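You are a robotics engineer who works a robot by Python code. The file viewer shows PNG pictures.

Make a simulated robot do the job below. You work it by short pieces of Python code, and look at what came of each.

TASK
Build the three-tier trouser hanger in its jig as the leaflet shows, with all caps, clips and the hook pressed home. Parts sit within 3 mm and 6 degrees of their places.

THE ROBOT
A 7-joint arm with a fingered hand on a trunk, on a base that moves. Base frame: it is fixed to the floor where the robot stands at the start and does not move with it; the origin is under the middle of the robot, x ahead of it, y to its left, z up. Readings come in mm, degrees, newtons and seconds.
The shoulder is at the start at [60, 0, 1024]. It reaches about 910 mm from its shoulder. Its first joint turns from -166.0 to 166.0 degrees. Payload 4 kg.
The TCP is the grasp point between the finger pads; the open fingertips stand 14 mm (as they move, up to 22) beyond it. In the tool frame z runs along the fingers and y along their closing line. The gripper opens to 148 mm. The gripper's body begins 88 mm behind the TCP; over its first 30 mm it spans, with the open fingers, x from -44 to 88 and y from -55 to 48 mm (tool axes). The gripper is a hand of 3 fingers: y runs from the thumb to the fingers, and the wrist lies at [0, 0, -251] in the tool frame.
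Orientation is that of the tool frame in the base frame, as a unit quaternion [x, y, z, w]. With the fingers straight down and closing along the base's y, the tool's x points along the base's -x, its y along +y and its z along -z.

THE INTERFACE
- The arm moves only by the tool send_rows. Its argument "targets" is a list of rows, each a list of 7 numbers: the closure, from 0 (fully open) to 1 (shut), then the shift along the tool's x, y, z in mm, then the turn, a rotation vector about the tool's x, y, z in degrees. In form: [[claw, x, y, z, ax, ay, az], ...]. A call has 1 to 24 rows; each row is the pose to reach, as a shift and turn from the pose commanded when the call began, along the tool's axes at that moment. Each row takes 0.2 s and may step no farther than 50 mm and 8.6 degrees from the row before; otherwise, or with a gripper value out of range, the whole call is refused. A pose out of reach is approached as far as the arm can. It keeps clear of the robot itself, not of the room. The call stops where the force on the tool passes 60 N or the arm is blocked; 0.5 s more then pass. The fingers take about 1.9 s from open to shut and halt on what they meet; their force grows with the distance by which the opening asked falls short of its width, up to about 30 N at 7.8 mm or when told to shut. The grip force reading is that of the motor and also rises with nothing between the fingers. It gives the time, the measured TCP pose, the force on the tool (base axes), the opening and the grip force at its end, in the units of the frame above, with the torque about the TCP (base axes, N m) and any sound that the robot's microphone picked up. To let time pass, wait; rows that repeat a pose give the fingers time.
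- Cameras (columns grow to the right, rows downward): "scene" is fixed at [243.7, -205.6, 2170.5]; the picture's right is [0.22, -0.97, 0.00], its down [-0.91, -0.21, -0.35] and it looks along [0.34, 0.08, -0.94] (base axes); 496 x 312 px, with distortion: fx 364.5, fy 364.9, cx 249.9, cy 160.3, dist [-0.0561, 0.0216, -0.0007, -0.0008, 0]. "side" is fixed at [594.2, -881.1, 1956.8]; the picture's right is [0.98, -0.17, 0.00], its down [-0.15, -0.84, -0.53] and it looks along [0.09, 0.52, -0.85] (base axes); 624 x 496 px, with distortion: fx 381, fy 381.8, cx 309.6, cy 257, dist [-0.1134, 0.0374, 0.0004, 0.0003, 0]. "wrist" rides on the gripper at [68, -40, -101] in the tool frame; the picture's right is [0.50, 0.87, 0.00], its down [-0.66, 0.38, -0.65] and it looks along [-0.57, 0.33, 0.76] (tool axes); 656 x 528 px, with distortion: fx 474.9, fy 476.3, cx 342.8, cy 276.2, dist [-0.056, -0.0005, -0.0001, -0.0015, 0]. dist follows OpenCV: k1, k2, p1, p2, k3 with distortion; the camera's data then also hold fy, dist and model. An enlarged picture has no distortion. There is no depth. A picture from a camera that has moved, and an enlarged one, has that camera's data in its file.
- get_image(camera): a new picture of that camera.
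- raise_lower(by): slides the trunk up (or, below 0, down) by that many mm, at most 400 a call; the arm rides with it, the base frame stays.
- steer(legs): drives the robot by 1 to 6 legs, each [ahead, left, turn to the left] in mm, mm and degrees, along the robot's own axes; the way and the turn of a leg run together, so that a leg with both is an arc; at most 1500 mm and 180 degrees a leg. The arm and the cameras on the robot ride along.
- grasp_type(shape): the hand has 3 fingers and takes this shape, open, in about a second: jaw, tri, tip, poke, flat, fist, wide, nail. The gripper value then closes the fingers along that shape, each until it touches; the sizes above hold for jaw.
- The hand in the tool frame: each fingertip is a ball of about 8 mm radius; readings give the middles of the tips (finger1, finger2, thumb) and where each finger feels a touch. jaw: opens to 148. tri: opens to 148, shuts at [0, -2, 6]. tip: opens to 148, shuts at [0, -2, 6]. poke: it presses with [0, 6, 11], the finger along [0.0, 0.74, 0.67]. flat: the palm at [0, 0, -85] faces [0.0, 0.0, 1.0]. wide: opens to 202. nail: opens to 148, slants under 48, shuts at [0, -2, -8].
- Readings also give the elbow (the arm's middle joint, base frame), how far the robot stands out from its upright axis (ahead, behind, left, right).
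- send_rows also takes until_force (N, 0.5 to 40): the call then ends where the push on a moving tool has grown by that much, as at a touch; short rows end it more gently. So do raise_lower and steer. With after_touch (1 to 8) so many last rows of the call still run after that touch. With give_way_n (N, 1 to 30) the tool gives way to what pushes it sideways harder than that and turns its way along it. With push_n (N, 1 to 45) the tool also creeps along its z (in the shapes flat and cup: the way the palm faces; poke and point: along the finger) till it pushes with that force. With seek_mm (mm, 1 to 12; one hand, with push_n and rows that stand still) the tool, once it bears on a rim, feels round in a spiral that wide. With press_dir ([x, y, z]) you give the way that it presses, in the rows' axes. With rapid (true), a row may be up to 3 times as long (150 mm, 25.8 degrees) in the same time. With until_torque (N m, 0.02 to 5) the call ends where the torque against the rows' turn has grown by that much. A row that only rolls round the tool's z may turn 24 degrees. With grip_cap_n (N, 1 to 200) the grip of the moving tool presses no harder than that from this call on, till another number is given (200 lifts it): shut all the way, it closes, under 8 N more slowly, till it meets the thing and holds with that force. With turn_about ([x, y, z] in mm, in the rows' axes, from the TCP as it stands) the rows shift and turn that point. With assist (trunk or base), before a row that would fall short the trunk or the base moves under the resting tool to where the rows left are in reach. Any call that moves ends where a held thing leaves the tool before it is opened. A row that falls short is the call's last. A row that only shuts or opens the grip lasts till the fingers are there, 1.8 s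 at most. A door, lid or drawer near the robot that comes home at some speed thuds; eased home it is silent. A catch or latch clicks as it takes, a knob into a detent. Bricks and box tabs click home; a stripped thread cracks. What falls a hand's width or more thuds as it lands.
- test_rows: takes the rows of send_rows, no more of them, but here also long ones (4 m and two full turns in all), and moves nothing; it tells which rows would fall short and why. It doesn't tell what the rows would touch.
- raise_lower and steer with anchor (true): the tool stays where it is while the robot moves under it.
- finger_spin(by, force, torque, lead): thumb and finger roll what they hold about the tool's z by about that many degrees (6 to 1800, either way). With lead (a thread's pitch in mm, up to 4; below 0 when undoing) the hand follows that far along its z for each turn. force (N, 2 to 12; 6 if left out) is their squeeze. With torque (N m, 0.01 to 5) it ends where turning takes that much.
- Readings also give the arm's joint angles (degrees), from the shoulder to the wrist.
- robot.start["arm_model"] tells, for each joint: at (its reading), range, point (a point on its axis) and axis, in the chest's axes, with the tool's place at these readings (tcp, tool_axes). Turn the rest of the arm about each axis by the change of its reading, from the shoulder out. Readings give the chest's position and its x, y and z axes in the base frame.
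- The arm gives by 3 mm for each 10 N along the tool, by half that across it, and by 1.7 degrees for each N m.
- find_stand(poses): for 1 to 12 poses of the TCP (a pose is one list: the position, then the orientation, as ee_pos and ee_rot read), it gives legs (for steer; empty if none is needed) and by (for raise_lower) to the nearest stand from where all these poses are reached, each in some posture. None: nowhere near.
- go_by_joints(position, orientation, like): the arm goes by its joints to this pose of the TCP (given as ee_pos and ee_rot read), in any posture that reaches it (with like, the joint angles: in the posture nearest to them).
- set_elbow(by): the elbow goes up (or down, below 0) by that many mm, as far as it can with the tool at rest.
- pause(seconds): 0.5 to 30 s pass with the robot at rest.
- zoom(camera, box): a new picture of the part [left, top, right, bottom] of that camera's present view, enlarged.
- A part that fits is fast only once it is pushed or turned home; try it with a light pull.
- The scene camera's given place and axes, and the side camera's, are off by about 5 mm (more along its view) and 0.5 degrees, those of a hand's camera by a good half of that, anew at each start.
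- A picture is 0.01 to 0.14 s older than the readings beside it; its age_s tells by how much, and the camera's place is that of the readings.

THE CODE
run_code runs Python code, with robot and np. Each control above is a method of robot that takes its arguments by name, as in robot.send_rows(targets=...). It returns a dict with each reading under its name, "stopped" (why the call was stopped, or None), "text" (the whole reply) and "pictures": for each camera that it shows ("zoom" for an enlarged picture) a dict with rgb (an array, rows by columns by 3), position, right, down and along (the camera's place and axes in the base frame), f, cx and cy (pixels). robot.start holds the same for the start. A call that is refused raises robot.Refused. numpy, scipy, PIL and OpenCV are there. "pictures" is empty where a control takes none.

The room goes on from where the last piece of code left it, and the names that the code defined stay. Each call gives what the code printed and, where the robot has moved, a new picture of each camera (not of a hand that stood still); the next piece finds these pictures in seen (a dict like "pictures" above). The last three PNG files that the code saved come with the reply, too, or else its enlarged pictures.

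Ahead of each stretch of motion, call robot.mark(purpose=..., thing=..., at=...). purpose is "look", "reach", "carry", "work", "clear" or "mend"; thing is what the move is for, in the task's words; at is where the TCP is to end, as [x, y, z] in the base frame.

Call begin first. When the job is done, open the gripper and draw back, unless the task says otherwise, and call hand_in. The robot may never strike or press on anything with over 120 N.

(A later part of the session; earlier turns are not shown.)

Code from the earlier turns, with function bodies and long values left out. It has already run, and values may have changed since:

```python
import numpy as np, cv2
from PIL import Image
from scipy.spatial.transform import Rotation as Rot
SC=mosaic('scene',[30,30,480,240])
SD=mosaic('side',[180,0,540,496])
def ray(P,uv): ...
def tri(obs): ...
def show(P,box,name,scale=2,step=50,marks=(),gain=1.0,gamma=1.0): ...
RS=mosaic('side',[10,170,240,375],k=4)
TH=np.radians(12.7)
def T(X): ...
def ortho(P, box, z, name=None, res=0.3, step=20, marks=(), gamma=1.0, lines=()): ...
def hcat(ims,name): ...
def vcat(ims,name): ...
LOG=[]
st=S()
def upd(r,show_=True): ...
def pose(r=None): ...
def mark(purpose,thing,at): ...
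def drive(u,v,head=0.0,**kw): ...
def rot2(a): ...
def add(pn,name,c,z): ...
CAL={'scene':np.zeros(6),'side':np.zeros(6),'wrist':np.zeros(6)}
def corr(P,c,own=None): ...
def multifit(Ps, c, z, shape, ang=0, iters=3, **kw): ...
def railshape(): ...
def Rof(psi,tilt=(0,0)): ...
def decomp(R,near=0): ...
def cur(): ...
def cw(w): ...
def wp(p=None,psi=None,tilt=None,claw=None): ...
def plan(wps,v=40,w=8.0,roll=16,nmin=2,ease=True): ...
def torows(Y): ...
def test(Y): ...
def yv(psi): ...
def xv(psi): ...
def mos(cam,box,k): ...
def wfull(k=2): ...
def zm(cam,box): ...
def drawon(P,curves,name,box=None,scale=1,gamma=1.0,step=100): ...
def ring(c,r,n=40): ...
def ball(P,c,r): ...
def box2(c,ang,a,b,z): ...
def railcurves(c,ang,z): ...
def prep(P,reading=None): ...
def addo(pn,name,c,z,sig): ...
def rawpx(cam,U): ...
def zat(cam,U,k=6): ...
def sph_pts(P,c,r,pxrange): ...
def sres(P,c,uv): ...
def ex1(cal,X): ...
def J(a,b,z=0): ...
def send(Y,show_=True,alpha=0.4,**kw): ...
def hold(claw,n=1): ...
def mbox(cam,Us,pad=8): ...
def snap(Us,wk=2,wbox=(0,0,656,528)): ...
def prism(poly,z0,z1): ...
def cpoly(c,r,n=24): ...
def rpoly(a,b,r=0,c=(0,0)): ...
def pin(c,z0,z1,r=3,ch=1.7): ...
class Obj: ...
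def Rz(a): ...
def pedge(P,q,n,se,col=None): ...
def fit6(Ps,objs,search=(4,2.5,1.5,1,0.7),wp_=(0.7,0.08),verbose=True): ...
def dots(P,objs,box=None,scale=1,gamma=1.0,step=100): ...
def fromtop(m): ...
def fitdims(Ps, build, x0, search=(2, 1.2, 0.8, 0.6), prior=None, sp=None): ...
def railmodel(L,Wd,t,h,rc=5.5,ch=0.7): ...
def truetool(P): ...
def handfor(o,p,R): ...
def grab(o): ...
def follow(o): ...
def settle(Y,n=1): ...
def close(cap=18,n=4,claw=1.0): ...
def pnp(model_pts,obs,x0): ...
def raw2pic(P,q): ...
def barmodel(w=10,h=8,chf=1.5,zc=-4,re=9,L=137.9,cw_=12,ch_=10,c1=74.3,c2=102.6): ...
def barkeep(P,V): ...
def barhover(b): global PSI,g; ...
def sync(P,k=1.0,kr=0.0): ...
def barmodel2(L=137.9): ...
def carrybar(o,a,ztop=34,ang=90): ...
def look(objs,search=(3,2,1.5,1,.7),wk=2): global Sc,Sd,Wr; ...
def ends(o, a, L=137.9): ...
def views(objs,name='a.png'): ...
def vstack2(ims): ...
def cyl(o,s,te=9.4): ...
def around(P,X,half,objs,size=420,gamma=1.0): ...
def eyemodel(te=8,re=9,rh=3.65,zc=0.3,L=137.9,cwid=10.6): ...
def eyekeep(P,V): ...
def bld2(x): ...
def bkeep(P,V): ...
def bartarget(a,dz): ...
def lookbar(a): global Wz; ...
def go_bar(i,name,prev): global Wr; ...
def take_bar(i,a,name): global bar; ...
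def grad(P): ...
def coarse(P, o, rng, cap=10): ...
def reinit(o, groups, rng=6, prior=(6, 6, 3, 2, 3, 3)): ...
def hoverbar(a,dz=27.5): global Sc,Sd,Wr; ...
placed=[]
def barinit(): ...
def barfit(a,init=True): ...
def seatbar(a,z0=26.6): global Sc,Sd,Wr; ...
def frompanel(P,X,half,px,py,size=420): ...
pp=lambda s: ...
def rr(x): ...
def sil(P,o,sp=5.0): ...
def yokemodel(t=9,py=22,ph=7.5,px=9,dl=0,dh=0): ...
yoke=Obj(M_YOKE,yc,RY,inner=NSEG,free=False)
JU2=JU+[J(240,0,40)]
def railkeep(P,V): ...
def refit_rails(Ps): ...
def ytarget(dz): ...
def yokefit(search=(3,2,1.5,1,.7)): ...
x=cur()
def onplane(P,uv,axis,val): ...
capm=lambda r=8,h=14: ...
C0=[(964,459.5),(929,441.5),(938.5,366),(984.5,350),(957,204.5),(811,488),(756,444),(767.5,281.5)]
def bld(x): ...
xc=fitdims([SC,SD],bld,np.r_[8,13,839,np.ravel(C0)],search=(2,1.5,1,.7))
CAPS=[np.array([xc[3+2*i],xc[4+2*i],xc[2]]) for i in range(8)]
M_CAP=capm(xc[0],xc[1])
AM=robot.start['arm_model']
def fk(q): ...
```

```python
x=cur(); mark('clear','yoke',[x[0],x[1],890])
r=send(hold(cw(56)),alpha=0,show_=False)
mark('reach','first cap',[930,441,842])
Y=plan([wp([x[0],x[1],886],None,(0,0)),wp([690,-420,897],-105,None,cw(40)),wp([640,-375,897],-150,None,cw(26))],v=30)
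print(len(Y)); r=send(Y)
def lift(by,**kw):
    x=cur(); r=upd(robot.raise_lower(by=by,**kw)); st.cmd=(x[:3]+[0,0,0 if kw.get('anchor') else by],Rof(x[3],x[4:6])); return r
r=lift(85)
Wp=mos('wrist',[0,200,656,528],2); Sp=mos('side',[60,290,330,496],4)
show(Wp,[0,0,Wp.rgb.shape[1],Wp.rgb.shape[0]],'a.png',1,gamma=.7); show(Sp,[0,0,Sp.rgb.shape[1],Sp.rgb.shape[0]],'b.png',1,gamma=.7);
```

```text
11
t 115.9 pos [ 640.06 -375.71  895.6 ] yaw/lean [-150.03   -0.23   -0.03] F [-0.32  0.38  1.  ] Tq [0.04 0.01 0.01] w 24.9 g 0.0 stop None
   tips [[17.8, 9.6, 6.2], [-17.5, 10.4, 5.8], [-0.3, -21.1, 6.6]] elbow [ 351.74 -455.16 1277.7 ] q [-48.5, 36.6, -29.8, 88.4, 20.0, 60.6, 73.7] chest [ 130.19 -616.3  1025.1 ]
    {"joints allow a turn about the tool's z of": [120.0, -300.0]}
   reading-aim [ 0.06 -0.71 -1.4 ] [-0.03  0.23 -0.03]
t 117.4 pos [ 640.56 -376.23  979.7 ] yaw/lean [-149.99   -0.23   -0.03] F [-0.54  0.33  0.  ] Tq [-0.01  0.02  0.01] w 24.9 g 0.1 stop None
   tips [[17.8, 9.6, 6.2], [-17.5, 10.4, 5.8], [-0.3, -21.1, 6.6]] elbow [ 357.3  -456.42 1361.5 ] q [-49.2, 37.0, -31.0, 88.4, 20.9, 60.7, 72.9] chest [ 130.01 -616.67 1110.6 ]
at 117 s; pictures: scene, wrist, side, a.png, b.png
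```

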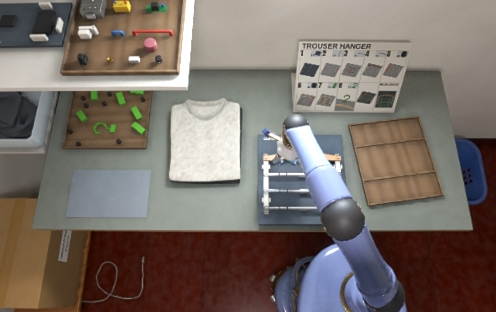

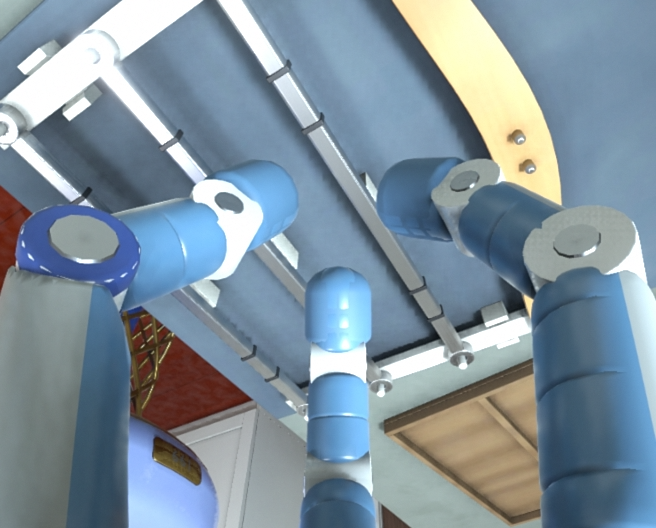

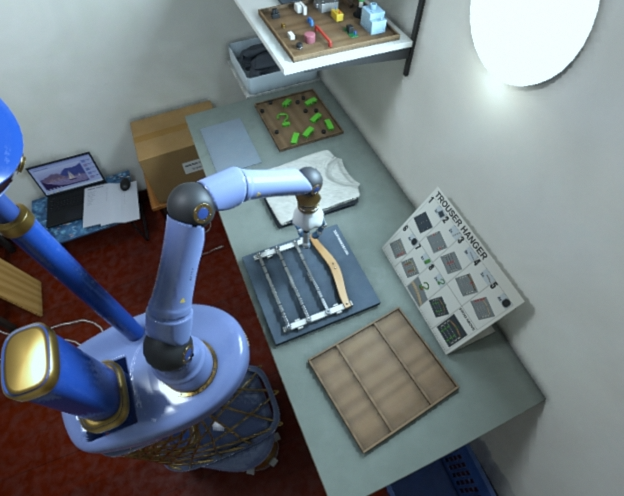

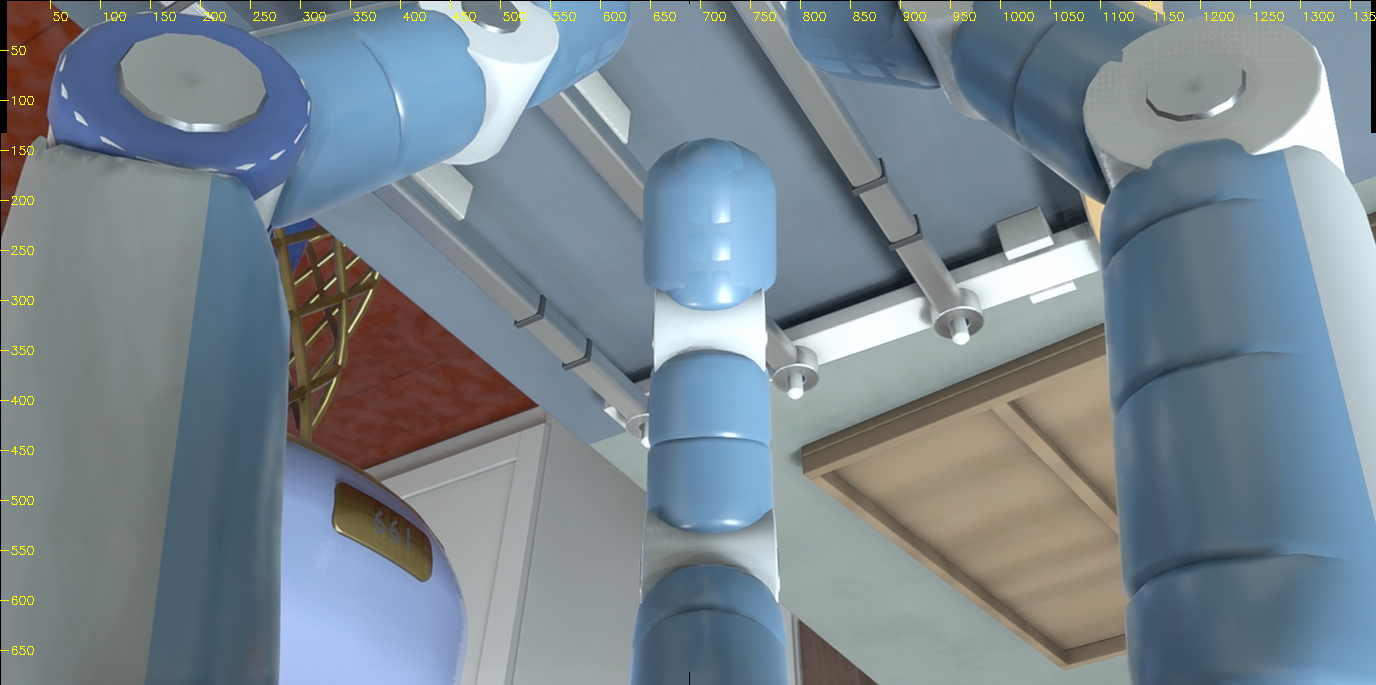

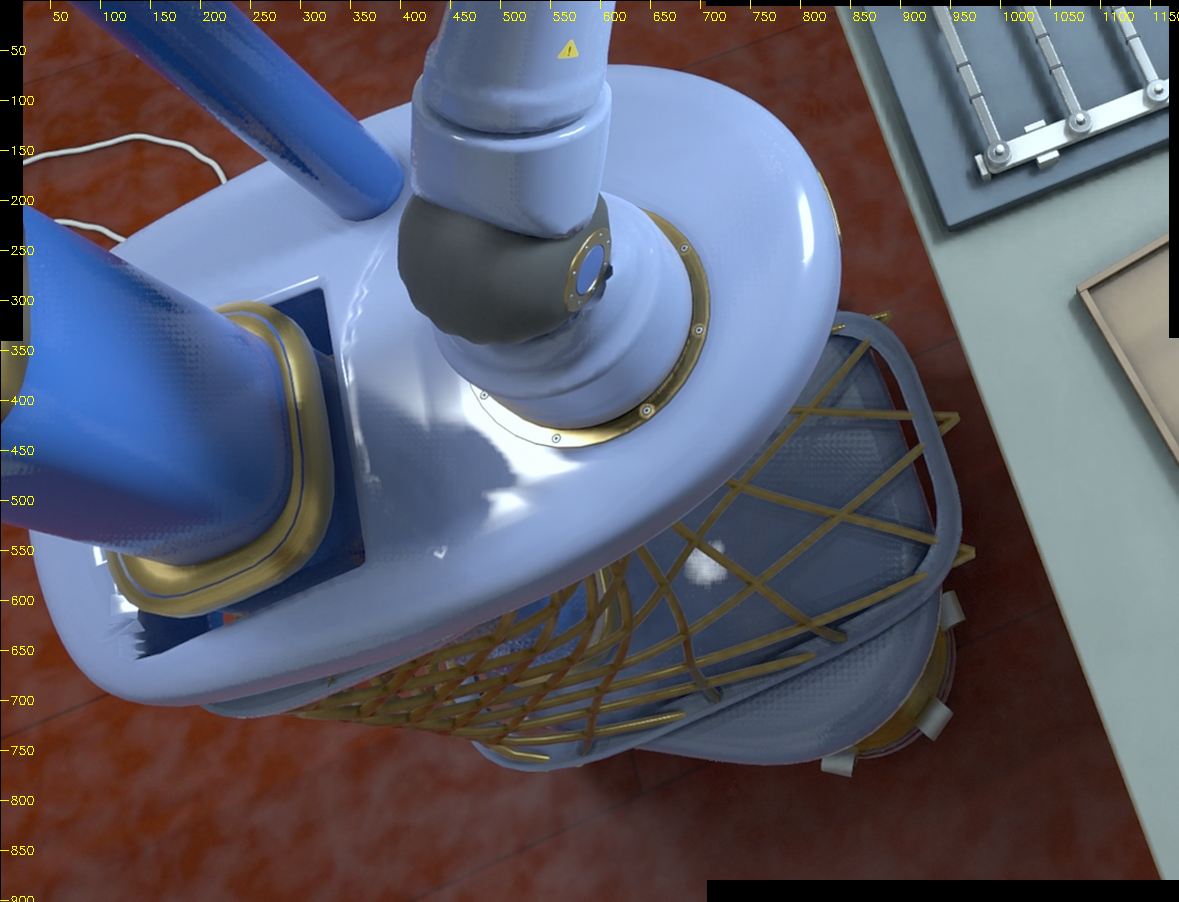

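```python
print('cam',T(Wp.pos))
for uv in((300,440),(340,458),(400,488),(440,530),(466,620),(338,485),(335,525),(430,540),(428,580)):
    print(uv,[onplane(Wp,uv,0,u) for u in(368,350,330,300)])
for uv in((380,270),(345,350),(322,410),(308,440)):
    print('net',uv,[onplane(Wp,uv,1,v) for v in(-616,-680,-740)])
print('plate',T(tri([(Wp,(381,532)),(Sp,(831,208))])[0]),tri([(Wp,(381,532)),(Sp,(831,208))])[1])
for uv in((300,715),(205,705),(400,660)): print('ring',[onplane(Sp,uv,1,v) for v in(-720,-750,-780)])
print('ring before',[T(RS.pos+ray(RS,(195,495))*k) for k in(1500,1550,1600,1650)])
print('mast',onplane(Sp,(365,200),2,945))
```

```text
cam [ 680.03 -309.66 1080.6 ]
(300, 440) [array([ 368.  , -516.27,  867.57]), array([ 350.  , -528.19,  855.29]), array([ 330.  , -541.44,  841.63]), array([ 300.  , -561.3 ,  821.15])]
(340, 458) [array([ 368.  , -537.08,  864.7 ]), array([ 350.  , -550.2 ,  852.25]), array([ 330.  , -564.78,  838.41]), array([ 300.  , -586.64,  817.65])]
(400, 488) [array([ 368.  , -571.79,  861.19]), array([ 350.  , -586.91,  848.53]), array([ 330.  , -603.71,  834.47]), array([ 300.  , -628.91,  813.37])]
(440, 530) [array([ 368.  , -600.18,  867.81]), array([ 350.  , -616.94,  855.54]), array([ 330.  , -635.56,  841.9 ]), array([ 300.  , -663.49,  821.44])]
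(466, 620) [array([ 368.  , -627.06,  897.63]), array([ 350.  , -645.37,  887.08]), array([ 330.  , -665.71,  875.35]), array([ 300.  , -696.23,  857.76])]
(338, 485) [array([ 368.  , -540.28,  875.34]), array([ 350.  , -553.58,  863.5 ]), array([ 330.  , -568.36,  850.35]), array([ 300.  , -590.53,  830.61])]
(335, 525) [array([ 368.  , -544.81,  890.51]), array([ 350.  , -558.38,  879.55]), array([ 330.  , -573.45,  867.37]), array([ 300.  , -596.06,  849.09])]
(430, 540) [array([ 368.  , -595.71,  874.46]), array([ 350.  , -612.21,  862.57]), array([ 330.  , -630.55,  849.36]), array([ 300.  , -658.05,  829.54])]
(428, 580) [array([ 368.  , -599.81,  890.66]), array([ 350.  , -616.55,  879.71]), array([ 330.  , -635.15,  867.53]), array([ 300.  , -663.04,  849.27])]
net (380, 270) [array([ 236.21, -616.  ,  638.21]), array([ 143.49, -680.  ,  545.78]), array([  56.56, -740.  ,  459.14])]
net (345, 350) [array([ 229.38, -616.  ,  703.45]), array([ 135.23, -680.  ,  624.66]), array([  46.96, -740.  ,  550.79])]
net (322, 410) [array([ 228.02, -616.  ,  747.63]), array([ 133.58, -680.  ,  678.07]), array([  45.05, -740.  ,  612.85])]
net (308, 440) [array([ 225.03, -616.  ,  767.21]), array([ 129.97, -680.  ,  701.74]), array([  40.85, -740.  ,  640.36])]
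plate [ 360.02 -577.3   876.52] [2.08 2.08]
ring [array([-119.93, -720.  ,  680.51]), array([ -63.34, -750.  ,  822.81]), array([  -6.75, -780.  ,  965.1 ])]
ring [array([-119.88, -720.  ,  822.27]), array([ -63.29, -750.  ,  948.75]), array([  -6.71, -780.  , 1075.23])]
ring [array([ -33.78, -720.  ,  717.13]), array([  13.2 , -750.  ,  855.35]), array([  60.18, -780.  ,  993.56])]
ring before [array([-199.75, -131.77,  875.1 ]), array([-219.28, -103.16,  839.04]), array([-238.8 ,  -74.54,  802.98]), array([-258.32,  -45.93,  766.93])]
mast [  70.33 -475.84  945.  ]
at 117 s; pictures: none, as the robot has not moved
```

```python
def boxdist(X,lo,hi): return np.linalg.norm(np.maximum(0,np.maximum(np.array(lo)-X,X-np.array(hi))),axis=-1)
def shelfclear(S_,E_,W_):
    t=np.linspace(0,1,25)[:,None]; A=S_+(E_-S_)*t; F=E_+(W_-E_)*t
    d=lambda X:np.minimum.reduce([boxdist(X,[693,-87,1341],[1110,900,1500]),boxdist(X,[760,-75,1312],[1110,-45,1345]),boxdist(X,[930,-75,1285],[1110,-45,1345])])
    return min(d(A).min()-50,d(F).min()-44,d(E_[None])[0]-52)
def elbow(S_,W_,sw):
    d=W_-S_; D=np.linalg.norm(d); n=d/D; a=(338.5**2-325.4**2+D*D)/(2*D); h=np.sqrt(max(0,338.5**2-a*a))
    up=np.array([0,0,1.])-n*n[2]; up/=np.linalg.norm(up); left=np.cross(up,n)
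    return S_+a*n+h*(np.cos(np.radians(sw))*up+np.sin(np.radians(sw))*left)
def swivel(r_=None):
    r_=r_ or st.r; p,R,P_=fk(r_['joint angles']); A=np.array(r_['chest axes']).T; c=np.array(r_['chest position']); S_,E_,W_=[T(A@P_[i]+c) for i in(1,3,5)]
    e0=elbow(S_,W_,0); e1=elbow(S_,W_,90); m=(e0+elbow(S_,W_,180))/2
    return np.degrees(np.arctan2((E_-m)@(e1-m),(E_-m)@(e0-m))),shelfclear(S_,E_,W_),S_,E_,W_
print([round(swivel(r_)[0]) for r_ in LOG[::2]])
for S_ in(np.array([395,190,1135.]),np.array([395,-35,1135.]),np.array([395,30,1135.])):
    print(S_)
    for t in CAPS+[np.array([825,205,0]),np.array([893,222,0]),np.array([822,312,0]),np.array([700,100,0]),np.array([650,0,0]),np.array([687,-306,0])]:
        D=np.linalg.norm(t[:2]-S_[:2])
        print(t[:2],round(D),[[round(shelfclear(S_,elbow(S_,np.r_[t[:2],z+251],sw),np.r_[t[:2],z+251])) for sw in(0,30,-30,55)] for z in(842,900)])
```

```text
[-9, 32, 32, 24, 25, 33, 20, 19, 28, 29, 12, 12, 28, 8, 9, 9, 29, 4, 6, 6, 24, 12, 12, 12, 19]
[ 395.  190. 1135.]
[965.71 459.93] 631 [[75, 90, 89, 122], [44, 61, 57, 94]]
[929.73 441.41] 591 [[27, 57, 46, 106], [2, 37, 15, 83]]
[938.83 366.03] 572 [[9, 38, 31, 91], [-15, 19, 0, 68]]
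[985.03 350.03] 611 [[48, 65, 65, 104], [17, 35, 34, 74]]
[957.59 204.25] 563 [[1, 25, 25, 76], [-26, -4, -5, 46]]
[811.18 488.47] 512 [[19, 75, -5, 129], [9, 50, -22, 93]]
[756.35 444.43] 442 [[25, 84, -25, 139], [19, 62, -12, 102]]
[767.71 281.38] 384 [[2, 41, -8, 100], [5, 34, 1, 77]]
[825 205] 430 [[-16, 5, -3, 55], [-18, 0, -4, 46]]
[893 222] 499 [[-27, -1, -9, 59], [-28, -6, -13, 39]]
[822 312] 444 [[-10, 32, -25, 94], [-14, 19, -17, 67]]
[700 100] 318 [[29, 8, 70, 26], [40, 28, 68, 27]]
[650   0] 318 [[64, -5, 128, 12], [74, 29, 114, -13]]
[ 687 -306] 576 [[104, 60, 175, 85], [95, 44, 154, 56]]
[ 395.  -35. 1135.]
[965.71 459.93] 755 [[175, 175, 175, 175], [146, 146, 146, 146]]
[929.73 441.41] 716 [[177, 177, 177, 177], [146, 146, 146, 146]]
[938.83 366.03] 676 [[176, 176, 176, 176], [146, 146, 146, 146]]
[985.03 350.03] 705 [[175, 175, 175, 175], [146, 146, 146, 146]]
[957.59 204.25] 611 [[48, 69, 65, 109], [18, 42, 34, 83]]
[811.18 488.47] 669 [[191, 191, 191, 191], [146, 146, 146, 146]]
[756.35 444.43] 600 [[86, 133, 66, 165], [70, 99, 43, 123]]
[767.71 281.38] 489 [[34, 92, -12, 143], [23, 66, -15, 105]]
[825 205] 492 [[7, 59, -15, 116], [-4, 37, -25, 84]]
[893 222] 560 [[8, 52, 23, 110], [-1, 35, -8, 80]]
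[822 312] 550 [[28, 85, 17, 134], [19, 58, -8, 97]]
[700 100] 334 [[33, 84, -4, 141], [41, 75, 18, 112]]
[650   0] 257 [[46, 73, 50, 118], [71, 88, 69, 117]]
[ 687 -306] 398 [[113, -14, 223, 21], [121, 9, 204, -6]]
[ 395.   30. 1135.]
[965.71 459.93] 715 [[175, 175, 175, 175], [146, 146, 146, 146]]
[929.73 441.41] 675 [[177, 177, 177, 177], [146, 146, 146, 146]]
[938.83 366.03] 639 [[89, 105, 100, 134], [59, 77, 69, 106]]
[985.03 350.03] 671 [[175, 175, 175, 175], [146, 146, 146, 146]]
[957.59 204.25] 589 [[24, 47, 44, 94], [-5, 23, 13, 69]]
[811.18 488.47] 619 [[84, 124, 79, 156], [65, 91, 52, 116]]
[756.35 444.43] 550 [[60, 115, 24, 157], [46, 85, 6, 116]]
[767.71 281.38] 450 [[21, 79, -25, 134], [15, 57, -14, 99]]
[825 205] 464 [[-4, 44, -25, 105], [-10, 27, -21, 75]]
[893 222] 534 [[-10, 35, 6, 95], [-15, 20, -23, 70]]
[822 312] 512 [[14, 69, -5, 124], [4, 45, -24, 89]]
[700 100] 313 [[27, 64, 15, 119], [40, 64, 33, 100]]
[650   0] 257 [[46, 42, 73, 60], [71, 70, 87, 85]]
[ 687 -306] 445 [[99, -9, 206, 30], [105, 6, 189, 5]]
at 117 s; pictures: none, as the robot has not moved
```

```python
r=upd(robot.set_elbow(by=-170)); print(swivel()[:2],r['text'][:200])
r=lift(25,anchor=True); print(swivel()[:2]); print(r['stands out'],r['trunk travel left (down, up)'])
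```

```text
t 119.2 pos [ 640.45 -375.79  980.2 ] yaw/lean [-149.88    0.02   -0.11] F [0.23 0.56 0.4 ] Tq [ 0.02 -0.03  0.  ] w 24.9 g 0.2 stop None
   tips [[17.8, 9.6, 6.2], [-17.5, 10.4, 5.8], [-0.3, -21.1, 6.6]] elbow [ 322.12 -319.12 1198.7 ] q [-72.7, 75.4, -94.2, 88.3, 75.5, 94.6, 43.1] chest [ 131.87 -616.58 1109.9 ]
(np.float64(82.88288128929679), np.float64(268.94737747149753)) time: 119.2
ee_pos: [707.4, -225.8, 980.2]
ee_rot: [0.931, 0.365, 0.0, 0.001]
ft_force: [0.1, 0.6, 0.4]
wrist_torque: [0.03, -0.02, 0.0]
width: 24.9
grasp_force: 0.2
shape: jaw
fingertips: [[17.8, 9.6
t 120.3 pos [ 640.87 -376.2   980.  ] yaw/lean [-150.03   -0.13    0.1 ] F [ 0.17 -0.14 -0.3 ] Tq [-0.02 -0.01  0.  ] w 24.9 g 0.1 stop None
   tips [[17.8, 9.6, 6.2], [-17.5, 10.4, 5.8], [-0.3, -21.1, 6.6]] elbow [ 323.56 -314.12 1213.5 ] q [-72.8, 77.9, -92.5, 89.8, 77.8, 92.7, 42.4] chest [ 131.72 -615.   1136.8 ]
(np.float64(83.32500409312125), np.float64(268.5503572681801))
[573.0, 312.0, 372.0, 284.0] [-570.0, 20.0]
at 120 s; pictures: scene, wrist, side
```

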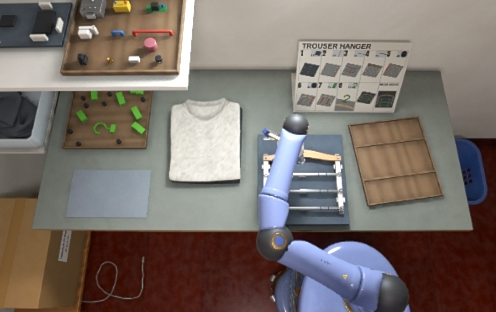

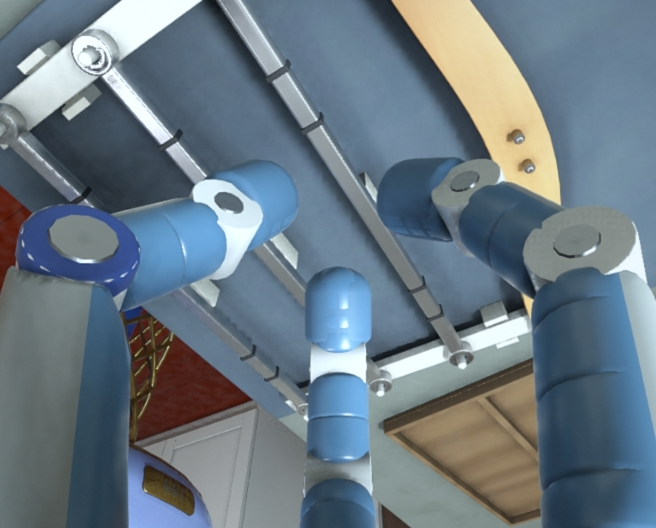

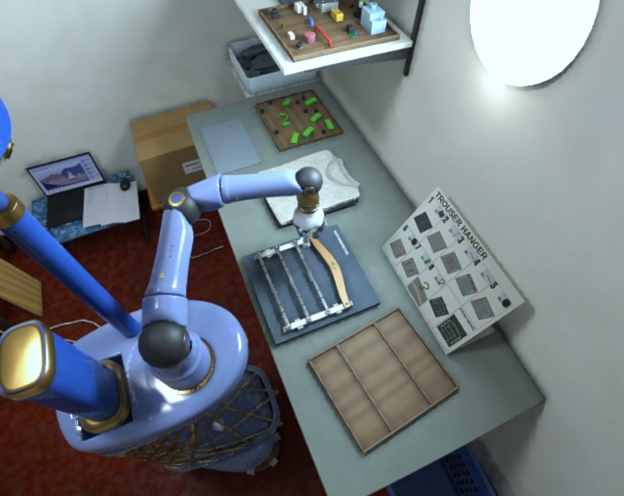

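```python
Wp2=mos('wrist',[110,290,240,528],5); show(Wp2,[0,0,Wp2.rgb.shape[1],Wp2.rgb.shape[0]],'a.png',1,gamma=.6)
Sb=mos('side',[100,80,260,260],4); Cb=mos('scene',[0,170,160,312],4)
hcat([show(P,[0,0,P.rgb.shape[1],P.rgb.shape[0]],None,1,gamma=.7) for P in(Sb,Cb)],'b.png')
```

```text
at 120 s; pictures: a.png, b.png
```

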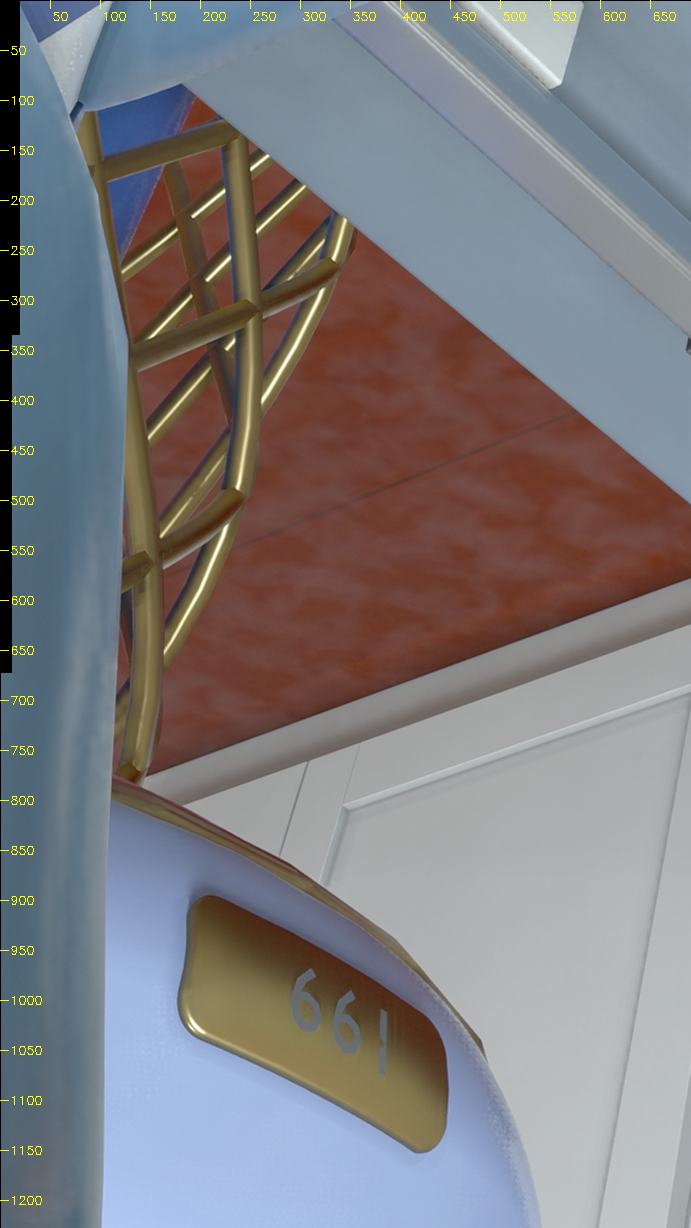

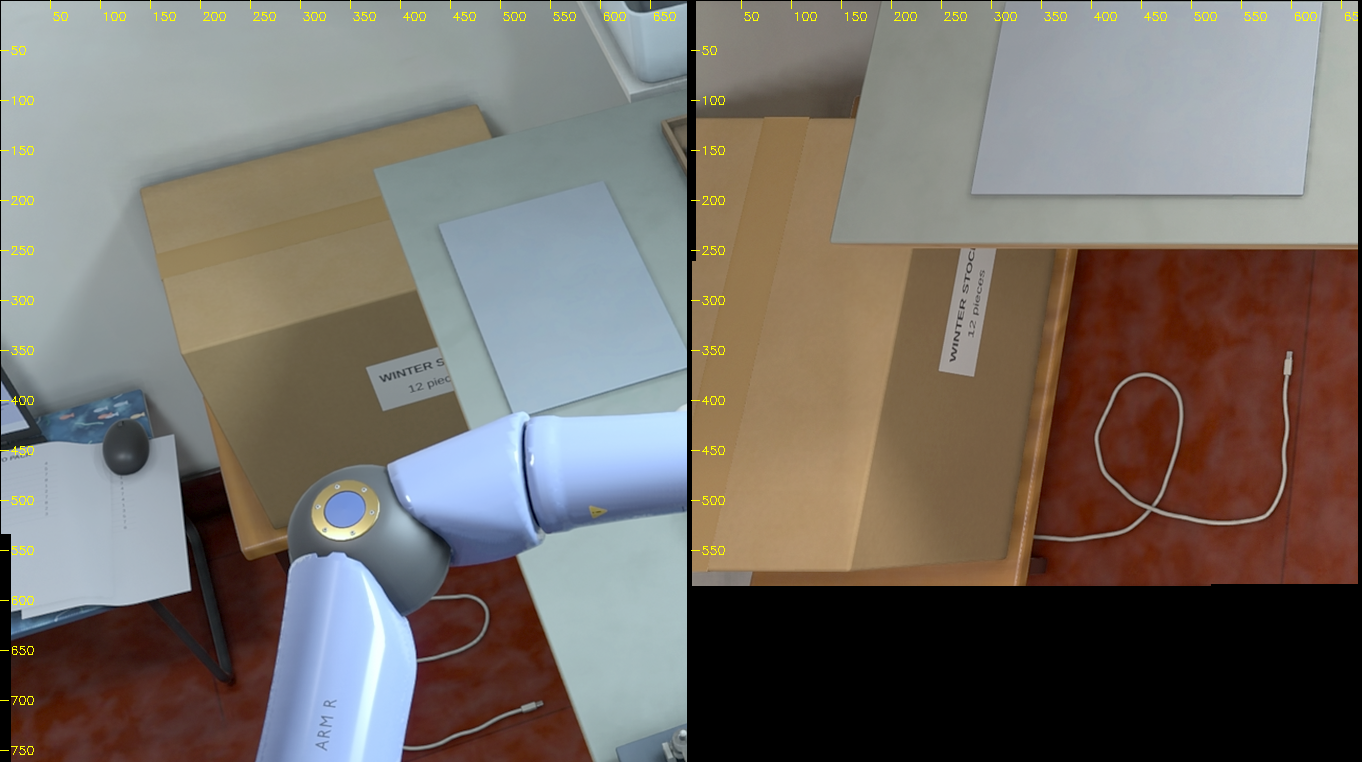

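```python
print('carton top corner',T(tri([(Sb,(182,354)),(Cb,(850-692,571))])[0]),'bottom',T(tri([(Sb,(272,528)),(Cb,(1006-692,558))])[0]))
print('bench',onplane(Sb,(245,553),2,300),onplane(Cb,(1028-692,585),2,300),onplane(Cb,(1077-692,250),2,300))
print('desk',[onplane(Sb,(190,590),2,z) for z in(500,700)],onplane(Sb,(230,683),2,0))
print('table corner',T(tri([(Sb,(374,171)),(Cb,(831-692,242))])[0]))
for uv in((350,240),(243,500),(165,670),(140,780)): print('net',uv,[onplane(Wp2,uv,1,v) for v in(-616,-680)])
for uv in((140,785),(300,865),(400,940)): print('plat',uv,[onplane(Wp2,uv,0,u) for u in(360,345,330)])
```

```text
carton top corner [127.95 613.31 608.32] bottom [127.05 609.31 282.53]
bench [ 85.89 562.48 300.  ] [ 99.4  570.51 300.  ] [492.31 574.21 300.  ]
desk [array([ 51.6 , 344.25, 500.  ]), array([ 97.71, 161.1 , 700.  ])] [-37.22 597.74  -0.  ]
table corner [416.87 575.17 815.16]
net (350, 240) [array([ 238.3 , -616.  ,  647.25]), array([ 145.92, -680.  ,  556.6 ])]
net (243, 500) [array([ 232.2 , -616.  ,  729.59]), array([ 138.55, -680.  ,  656.15])]
net (165, 670) [array([ 225.79, -616.  ,  774.67]), array([ 130.8 , -680.  ,  710.65])]
net (140, 780) [array([ 231.18, -616.  ,  803.94]), array([ 137.31, -680.  ,  746.04])]
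plat (140, 785) [array([ 360.  , -528.47,  884.12]), array([ 345.  , -538.72,  874.9 ]), array([ 330.  , -548.96,  865.68])]
plat (300, 865) [array([ 360.  , -563.07,  881.94]), array([ 345.  , -574.93,  872.61]), array([ 330.  , -586.79,  863.29])]
plat (400, 940) [array([ 360.  , -588.15,  884.32]), array([ 345.  , -601.18,  875.11]), array([ 330.  , -614.22,  865.9 ])]
at 120 s; pictures: none, as the robot has not moved
```

```python
def drive2(u,v,**kw):
    x=cur(); c0=T([*st.r['robot x, y, heading'][:2],0]); r=drive(u,v,**kw); c1=T([*r['robot x, y, heading'][:2],0])
    p,R=pose(); st.cmd=(p,R); print('base at',c1,r['robot x, y, heading'][2]-np.degrees(TH),'swivel/clear',swivel()[:2]); return r
r=drive2(337,192); print(r['text'][:150])
```

```text
leg [206.94 808.89   0.  ]
t 125.5 pos [853.5  425.37 980.  ] yaw/lean [-150.03   -0.13    0.1 ] F [0.02 0.1  0.5 ] Tq [0.03 0.   0.01] w 24.9 g 0.0 stop None
   tips [[17.8, 9.6, 6.2], [-17.5, 10.4, 5.8], [-0.3, -21.1, 6.6]] elbow [ 533.    486.52 1208.7 ] q [-72.8, 77.9, -92.5, 89.8, 77.8, 92.7, 42.5] chest [ 342.09  184.3  1136.1 ]
base at [345.8  182.13   0.  ] 0.20000000000000107 swivel/clear (np.float64(83.31752245790518), np.float64(66.76017222579935))
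time: 125.5
ee_pos: [739.1, 602.6, 980.0]
ee_rot: [0.932, 0.364, -0.001, -0.001]
ft_force: [0.0, 0.1, 0.5]
wrist_torque: [0.03, 0.01, 0.01]
width: 24.
at 126 s; pictures: scene, wrist, side
```

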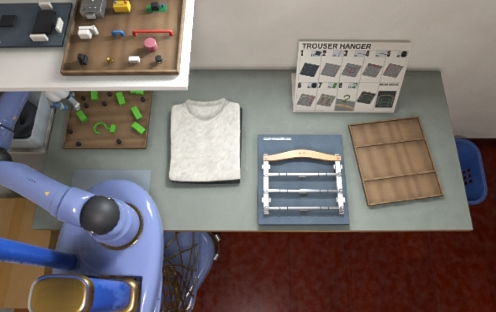

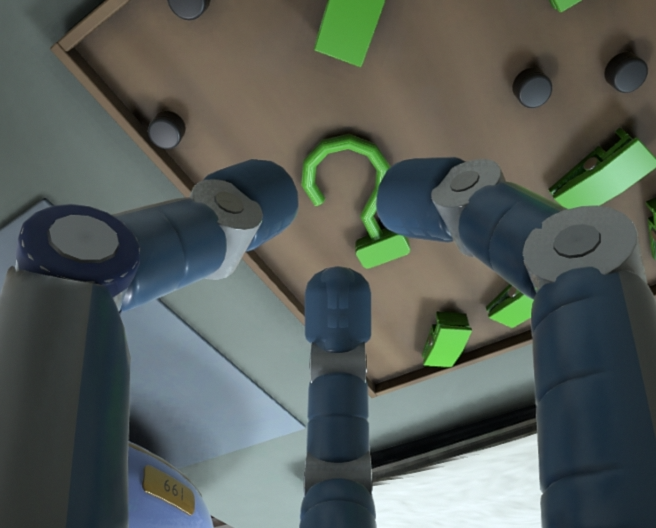

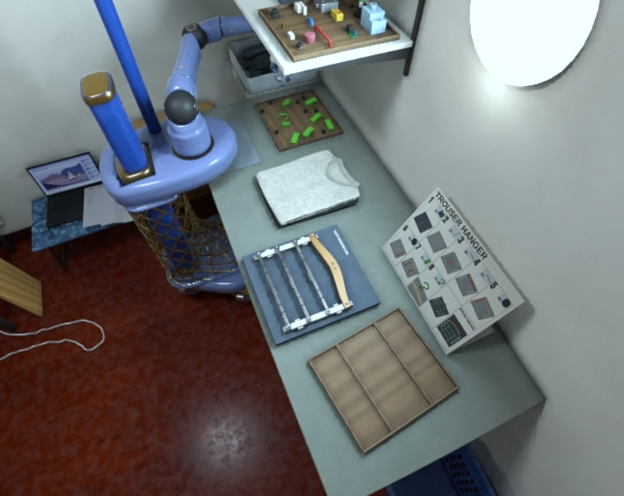

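```python
Sc,Sd,_=snap(JU2,0)
refit_rails([Sc,Sd])
for o in placed: o.free=True; o.prior=[1,1,.2,.5,.1,.3]
yoke.free=True; yoke.keep=None; yoke.prior=[1,1,.3,.3,.2,.3]
fit6([Sc,Sd],placed+[yoke],search=(1.5,1,.7,.5))
for o in placed+[yoke]: o.free=False
W4=wfull(2)
capo=[Obj(M_CAP,c,free=False) for c in CAPS]
fit6([W4],capo,search=(4,3,2,1,.7),wp_=(2,.1)); sync(W4)
Image.fromarray(dots(W4,capo)).save('a.png')
Sq=mos('side',[120,150,260,310],4); show(Sq,[0,0,Sq.rgb.shape[1],Sq.rgb.shape[0]],'b.png',1.3,gamma=.7);
```

```text
obj [ 589.13 -306.13  856.29] rpy [ 0.08  0.1  -0.2 ] +- [0.09 0.04 0.09 0.23 0.07 0.03]
obj [ 589.59 -581.86  855.96] rpy [-0.05 -0.09 -0.17] +- [0.08 0.03 0.09 0.23 0.07 0.03]
inliers [('scene', 128, 112), ('scene', 109, 84), ('side', 138, 126), ('side', 160, 153)]
obj [ 622.7  -444.07  864.95] rpy [-0.    0.05 89.96] +- [0.09 0.07 0.14 0.09 0.1  0.05]
obj [ 557.52 -444.22  864.87] rpy [-0.   -0.08 89.91] +- [0.08 0.07 0.14 0.08 0.1  0.04]
obj [ 491.15 -443.3   865.04] rpy [ 0.3  -0.   90.04] +- [0.09 0.07 0.13 0.08 0.1  0.04]
obj [ 686.05 -444.71  864.98] rpy [  0.06   0.08 -89.92] +- [0.05 0.06 0.13 0.07 0.14 0.03]
inliers [('scene', 82, 43), ('scene', 85, 38), ('scene', 84, 37), ('scene', 285, 273), ('side', 87, 55), ('side', 82, 57), ('side', 92, 58), ('side', 321, 306)]
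wrist own [ 1.56 -0.32 -0.3 ] [0.01 0.03 0.05]
inliers [('wrist', 23, 15), ('wrist', 26, 19), ('wrist', 2, 2), ('wrist', 15, 15), ('wrist', 21, 15), ('wrist', 0, 0)]
true-belief [ 2.02 -0.91  0.29] [-0.01  0.05  0.1 ]
at 126 s; pictures: a.png, b.png
```

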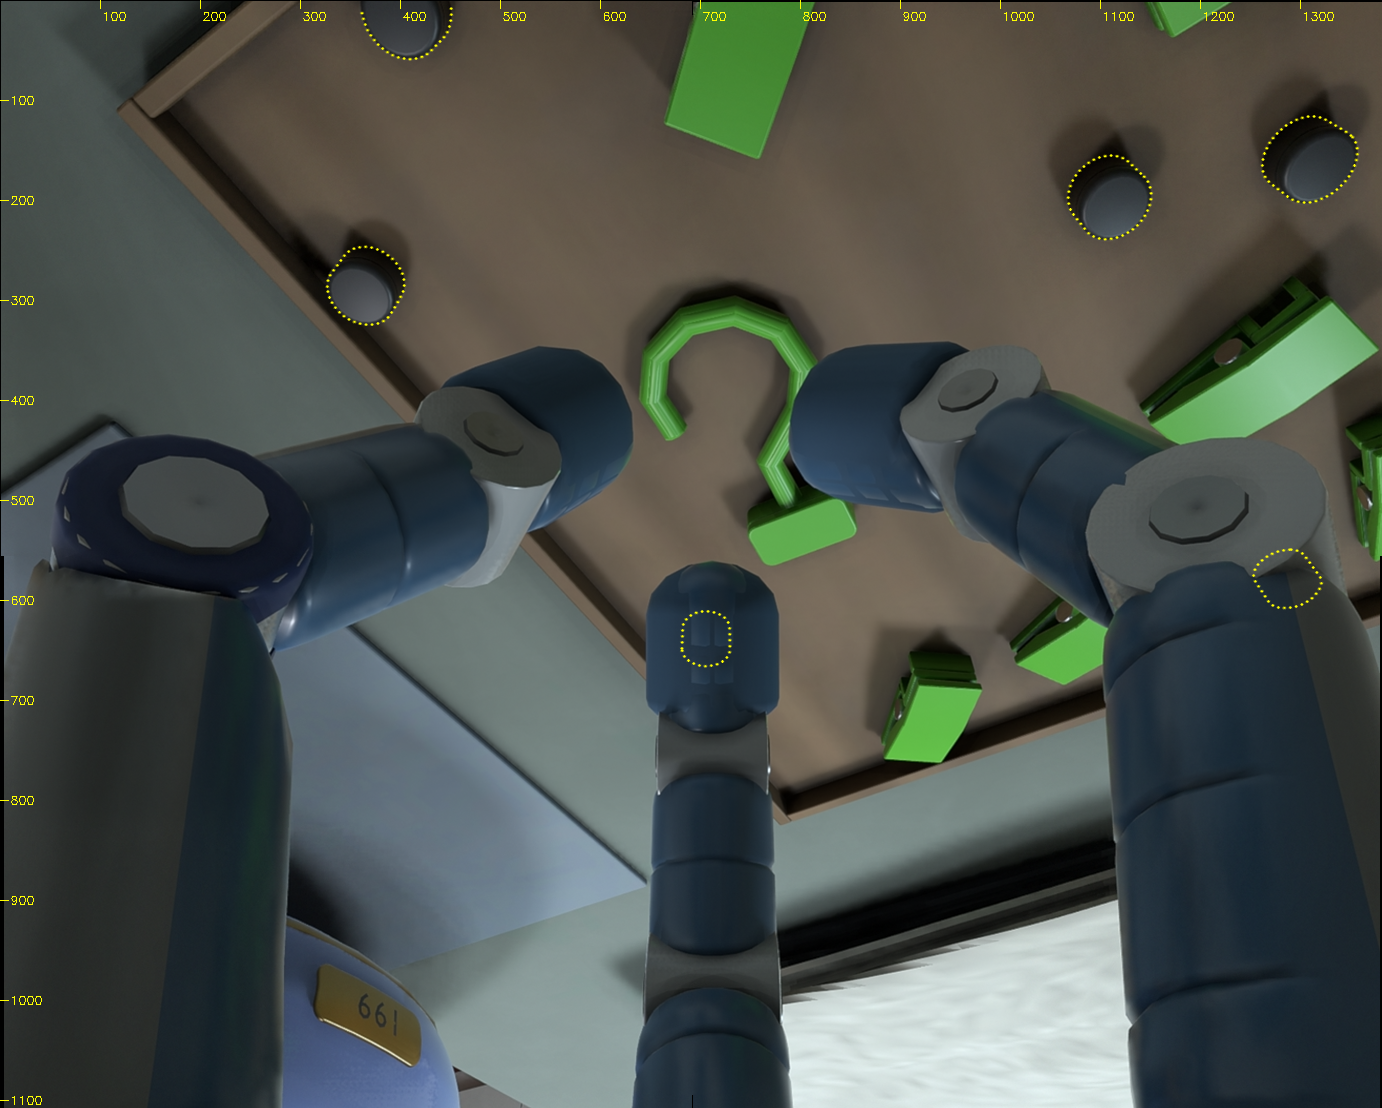

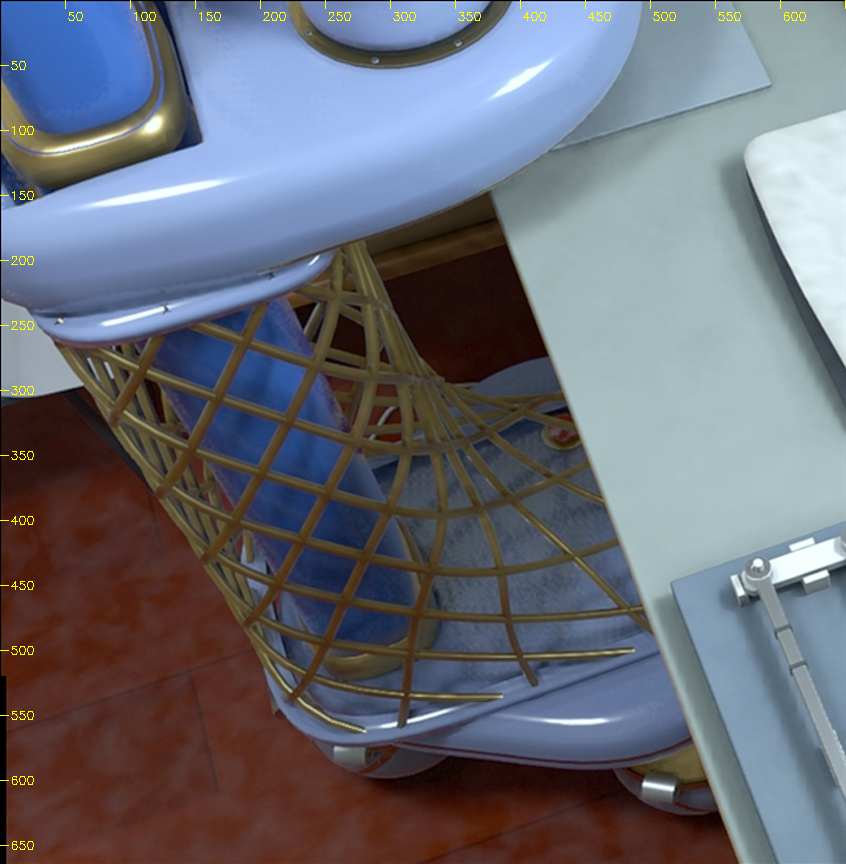

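```python
def zw(X,k,own=None):
    P=zat('wrist',X,k); corr(P,CAL['wrist'],own); return P
Zk=zw([960,298,833],4.5,W4.own); Zc=zw(CAPS[2],6,W4.own); Zh=zw([822,330,833],4,W4.own); Zk4=zw([825,205,833],6,W4.own)
g8=lambda P:(255*(P.rgb/255.)**.65).astype(np.uint8)
vcat([np.hstack([g8(Zk)[:520,:650],g8(Zc)[:520,:650]]),np.hstack([g8(Zh)[:520,:650],g8(Zk4)[:520,:650]])],'a.png')
```

```text
at 126 s; pictures: a.png
```

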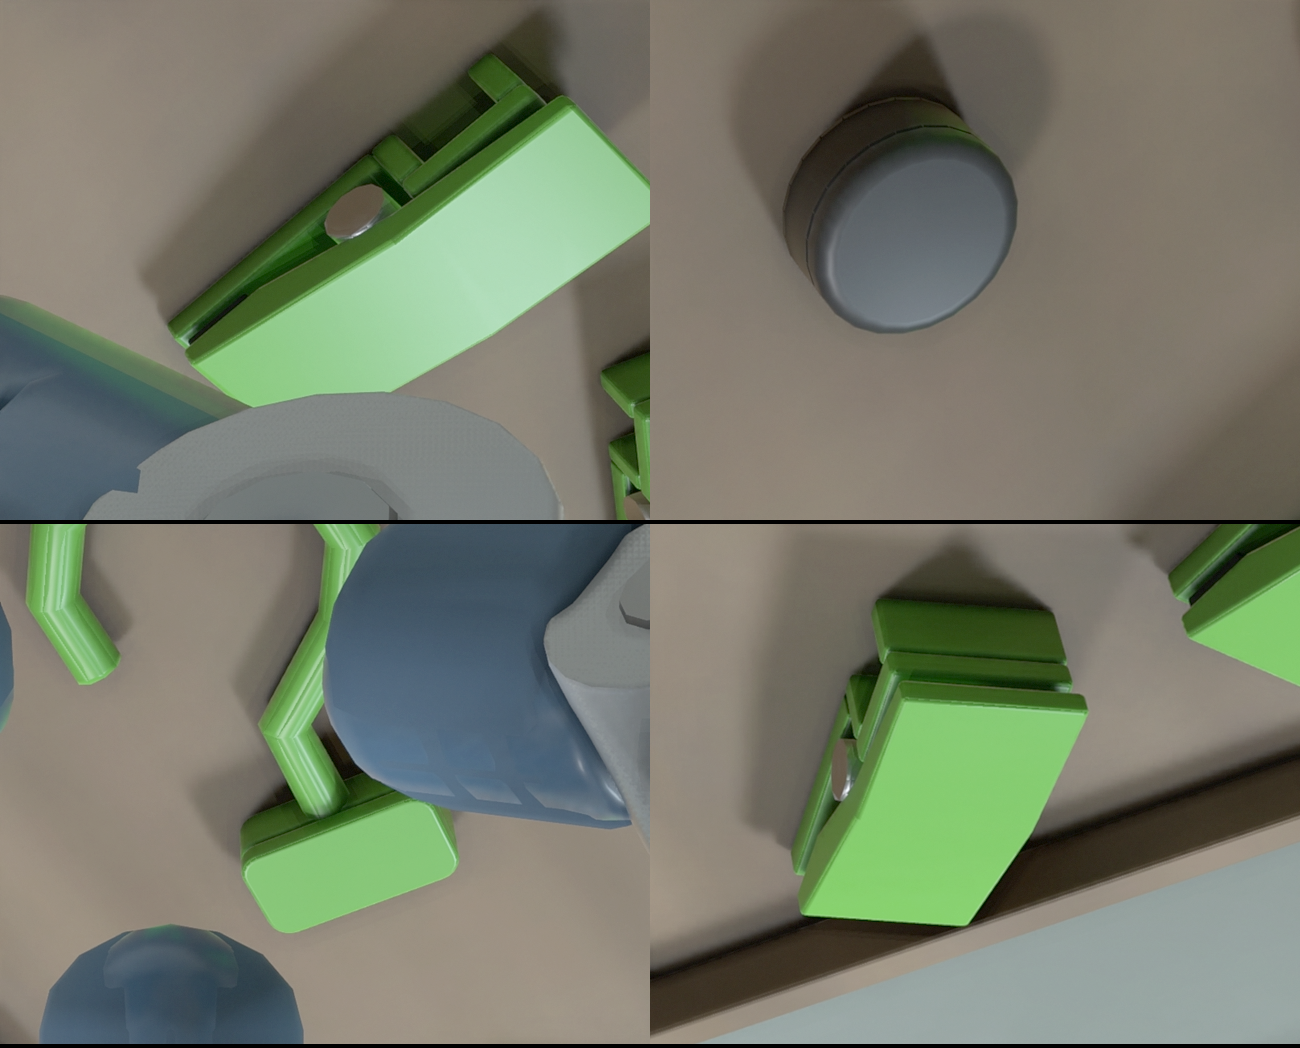

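```python
def yprism(xz,W): return np.array([[a,s*W/2,b] for a,b in xz for s in(-1,1)],float)
def rxz(x0,x1,z0,z1): return [(x0,z0),(x1,z0),(x1,z1),(x0,z1)]
def clipmodel(W=23,gp=11,tw=3,hw=9,tr=3,xj=48,tj=3,xt=-10,zt=17.5,xb=18,zb=15,xe=48,ze=7,tl=3):
    return [yprism(rxz(-gp/2-tw,-gp/2,0,hw),W),yprism(rxz(gp/2,gp/2+tw,0,hw),W),yprism(rxz(gp/2+tw,xj,0,tj),W),yprism(rxz(-gp/2-tw,gp/2+tw,hw,hw+tr),W),
            yprism([(xt,zt),(xb,zb),(xb,zb-tl),(xt,zt-tl)],W),yprism([(xb,zb),(xe,ze),(xe,ze-tl),(xb,zb-tl)],W),
            yprism([(xt,zt),(xb,zb),(xe,ze)],W)]
def clipdraw(m):
    return m
ZF=825.7
K0=[((1013,426),(957,408)),((988,311),(932,286)),((1000,264),(993,203)),((918,241),(865,207)),((843,233),(804,183)),((858,438),(898,466))]
def kpose(a,b):
    a=np.array(a,float); b=np.array(b,float); d=(b-a)/np.linalg.norm(b-a); return [*(a+d*11),np.degrees(np.arctan2(d[1],d[0]))]
KP=np.array([kpose(*k) for k in K0])
GREEN=(-0.6,1,-0.6)
d0=np.array([23,11,3,9,3,48,3,-10,17,18,15,48,7,3.])
def bld(x): return [Obj(clipmodel(*x[:14])[:6],[x[14+3*i],x[15+3*i],ZF],Rz(x[16+3*i]),col=GREEN,keep=lambda P,V,i=i:np.full(len(V),not(P is SC and i in(0,2)))) for i in range(6)]
x0=np.r_[d0,KP.ravel()]
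x1=fitdims([SC,SD],bld,x0,search=(5,4,3,2),prior=[1,.1,.1,.1,.1,3,.5,3,2,2,2,3,2,.1]+[8]*18)
ob=bld(x1)
vcat([np.hstack([around(P,o.p+o.R@[20,0,8],42,[o],300) for o in ob]) for P in(SC,SD)]+[np.hstack([dots(Zk,ob,None,1,.7,0)[:520,:650],dots(Zk4,ob,None,1,.7,0)[:520,:650]])],'a.png')
```

```text
dims [  23.63   11.      3.      9.01    3.     43.07    3.1   -10.18   19.53   17.8    17.28   43.07   10.88    2.98 1001.18  416.2  -170.89  975.35  303.04
 -156.83  996.54  247.58  -92.03  906.    229.96 -148.85  833.96  218.89 -126.26  867.61  439.8    40.54] +- [0.1  0.1  0.1  0.1  0.1  0.23 0.44 0.3  0.28 0.68 0.31 0.29 0.28 0.1  0.25 0.32 0.75 0.21 0.18 0.34 0.22 0.31 0.52 0.21 0.17 0.29 0.19 0.22 0.36 0.18 0.19
 0.32] inl 0.9831528279181708
at 126 s; pictures: a.png
```

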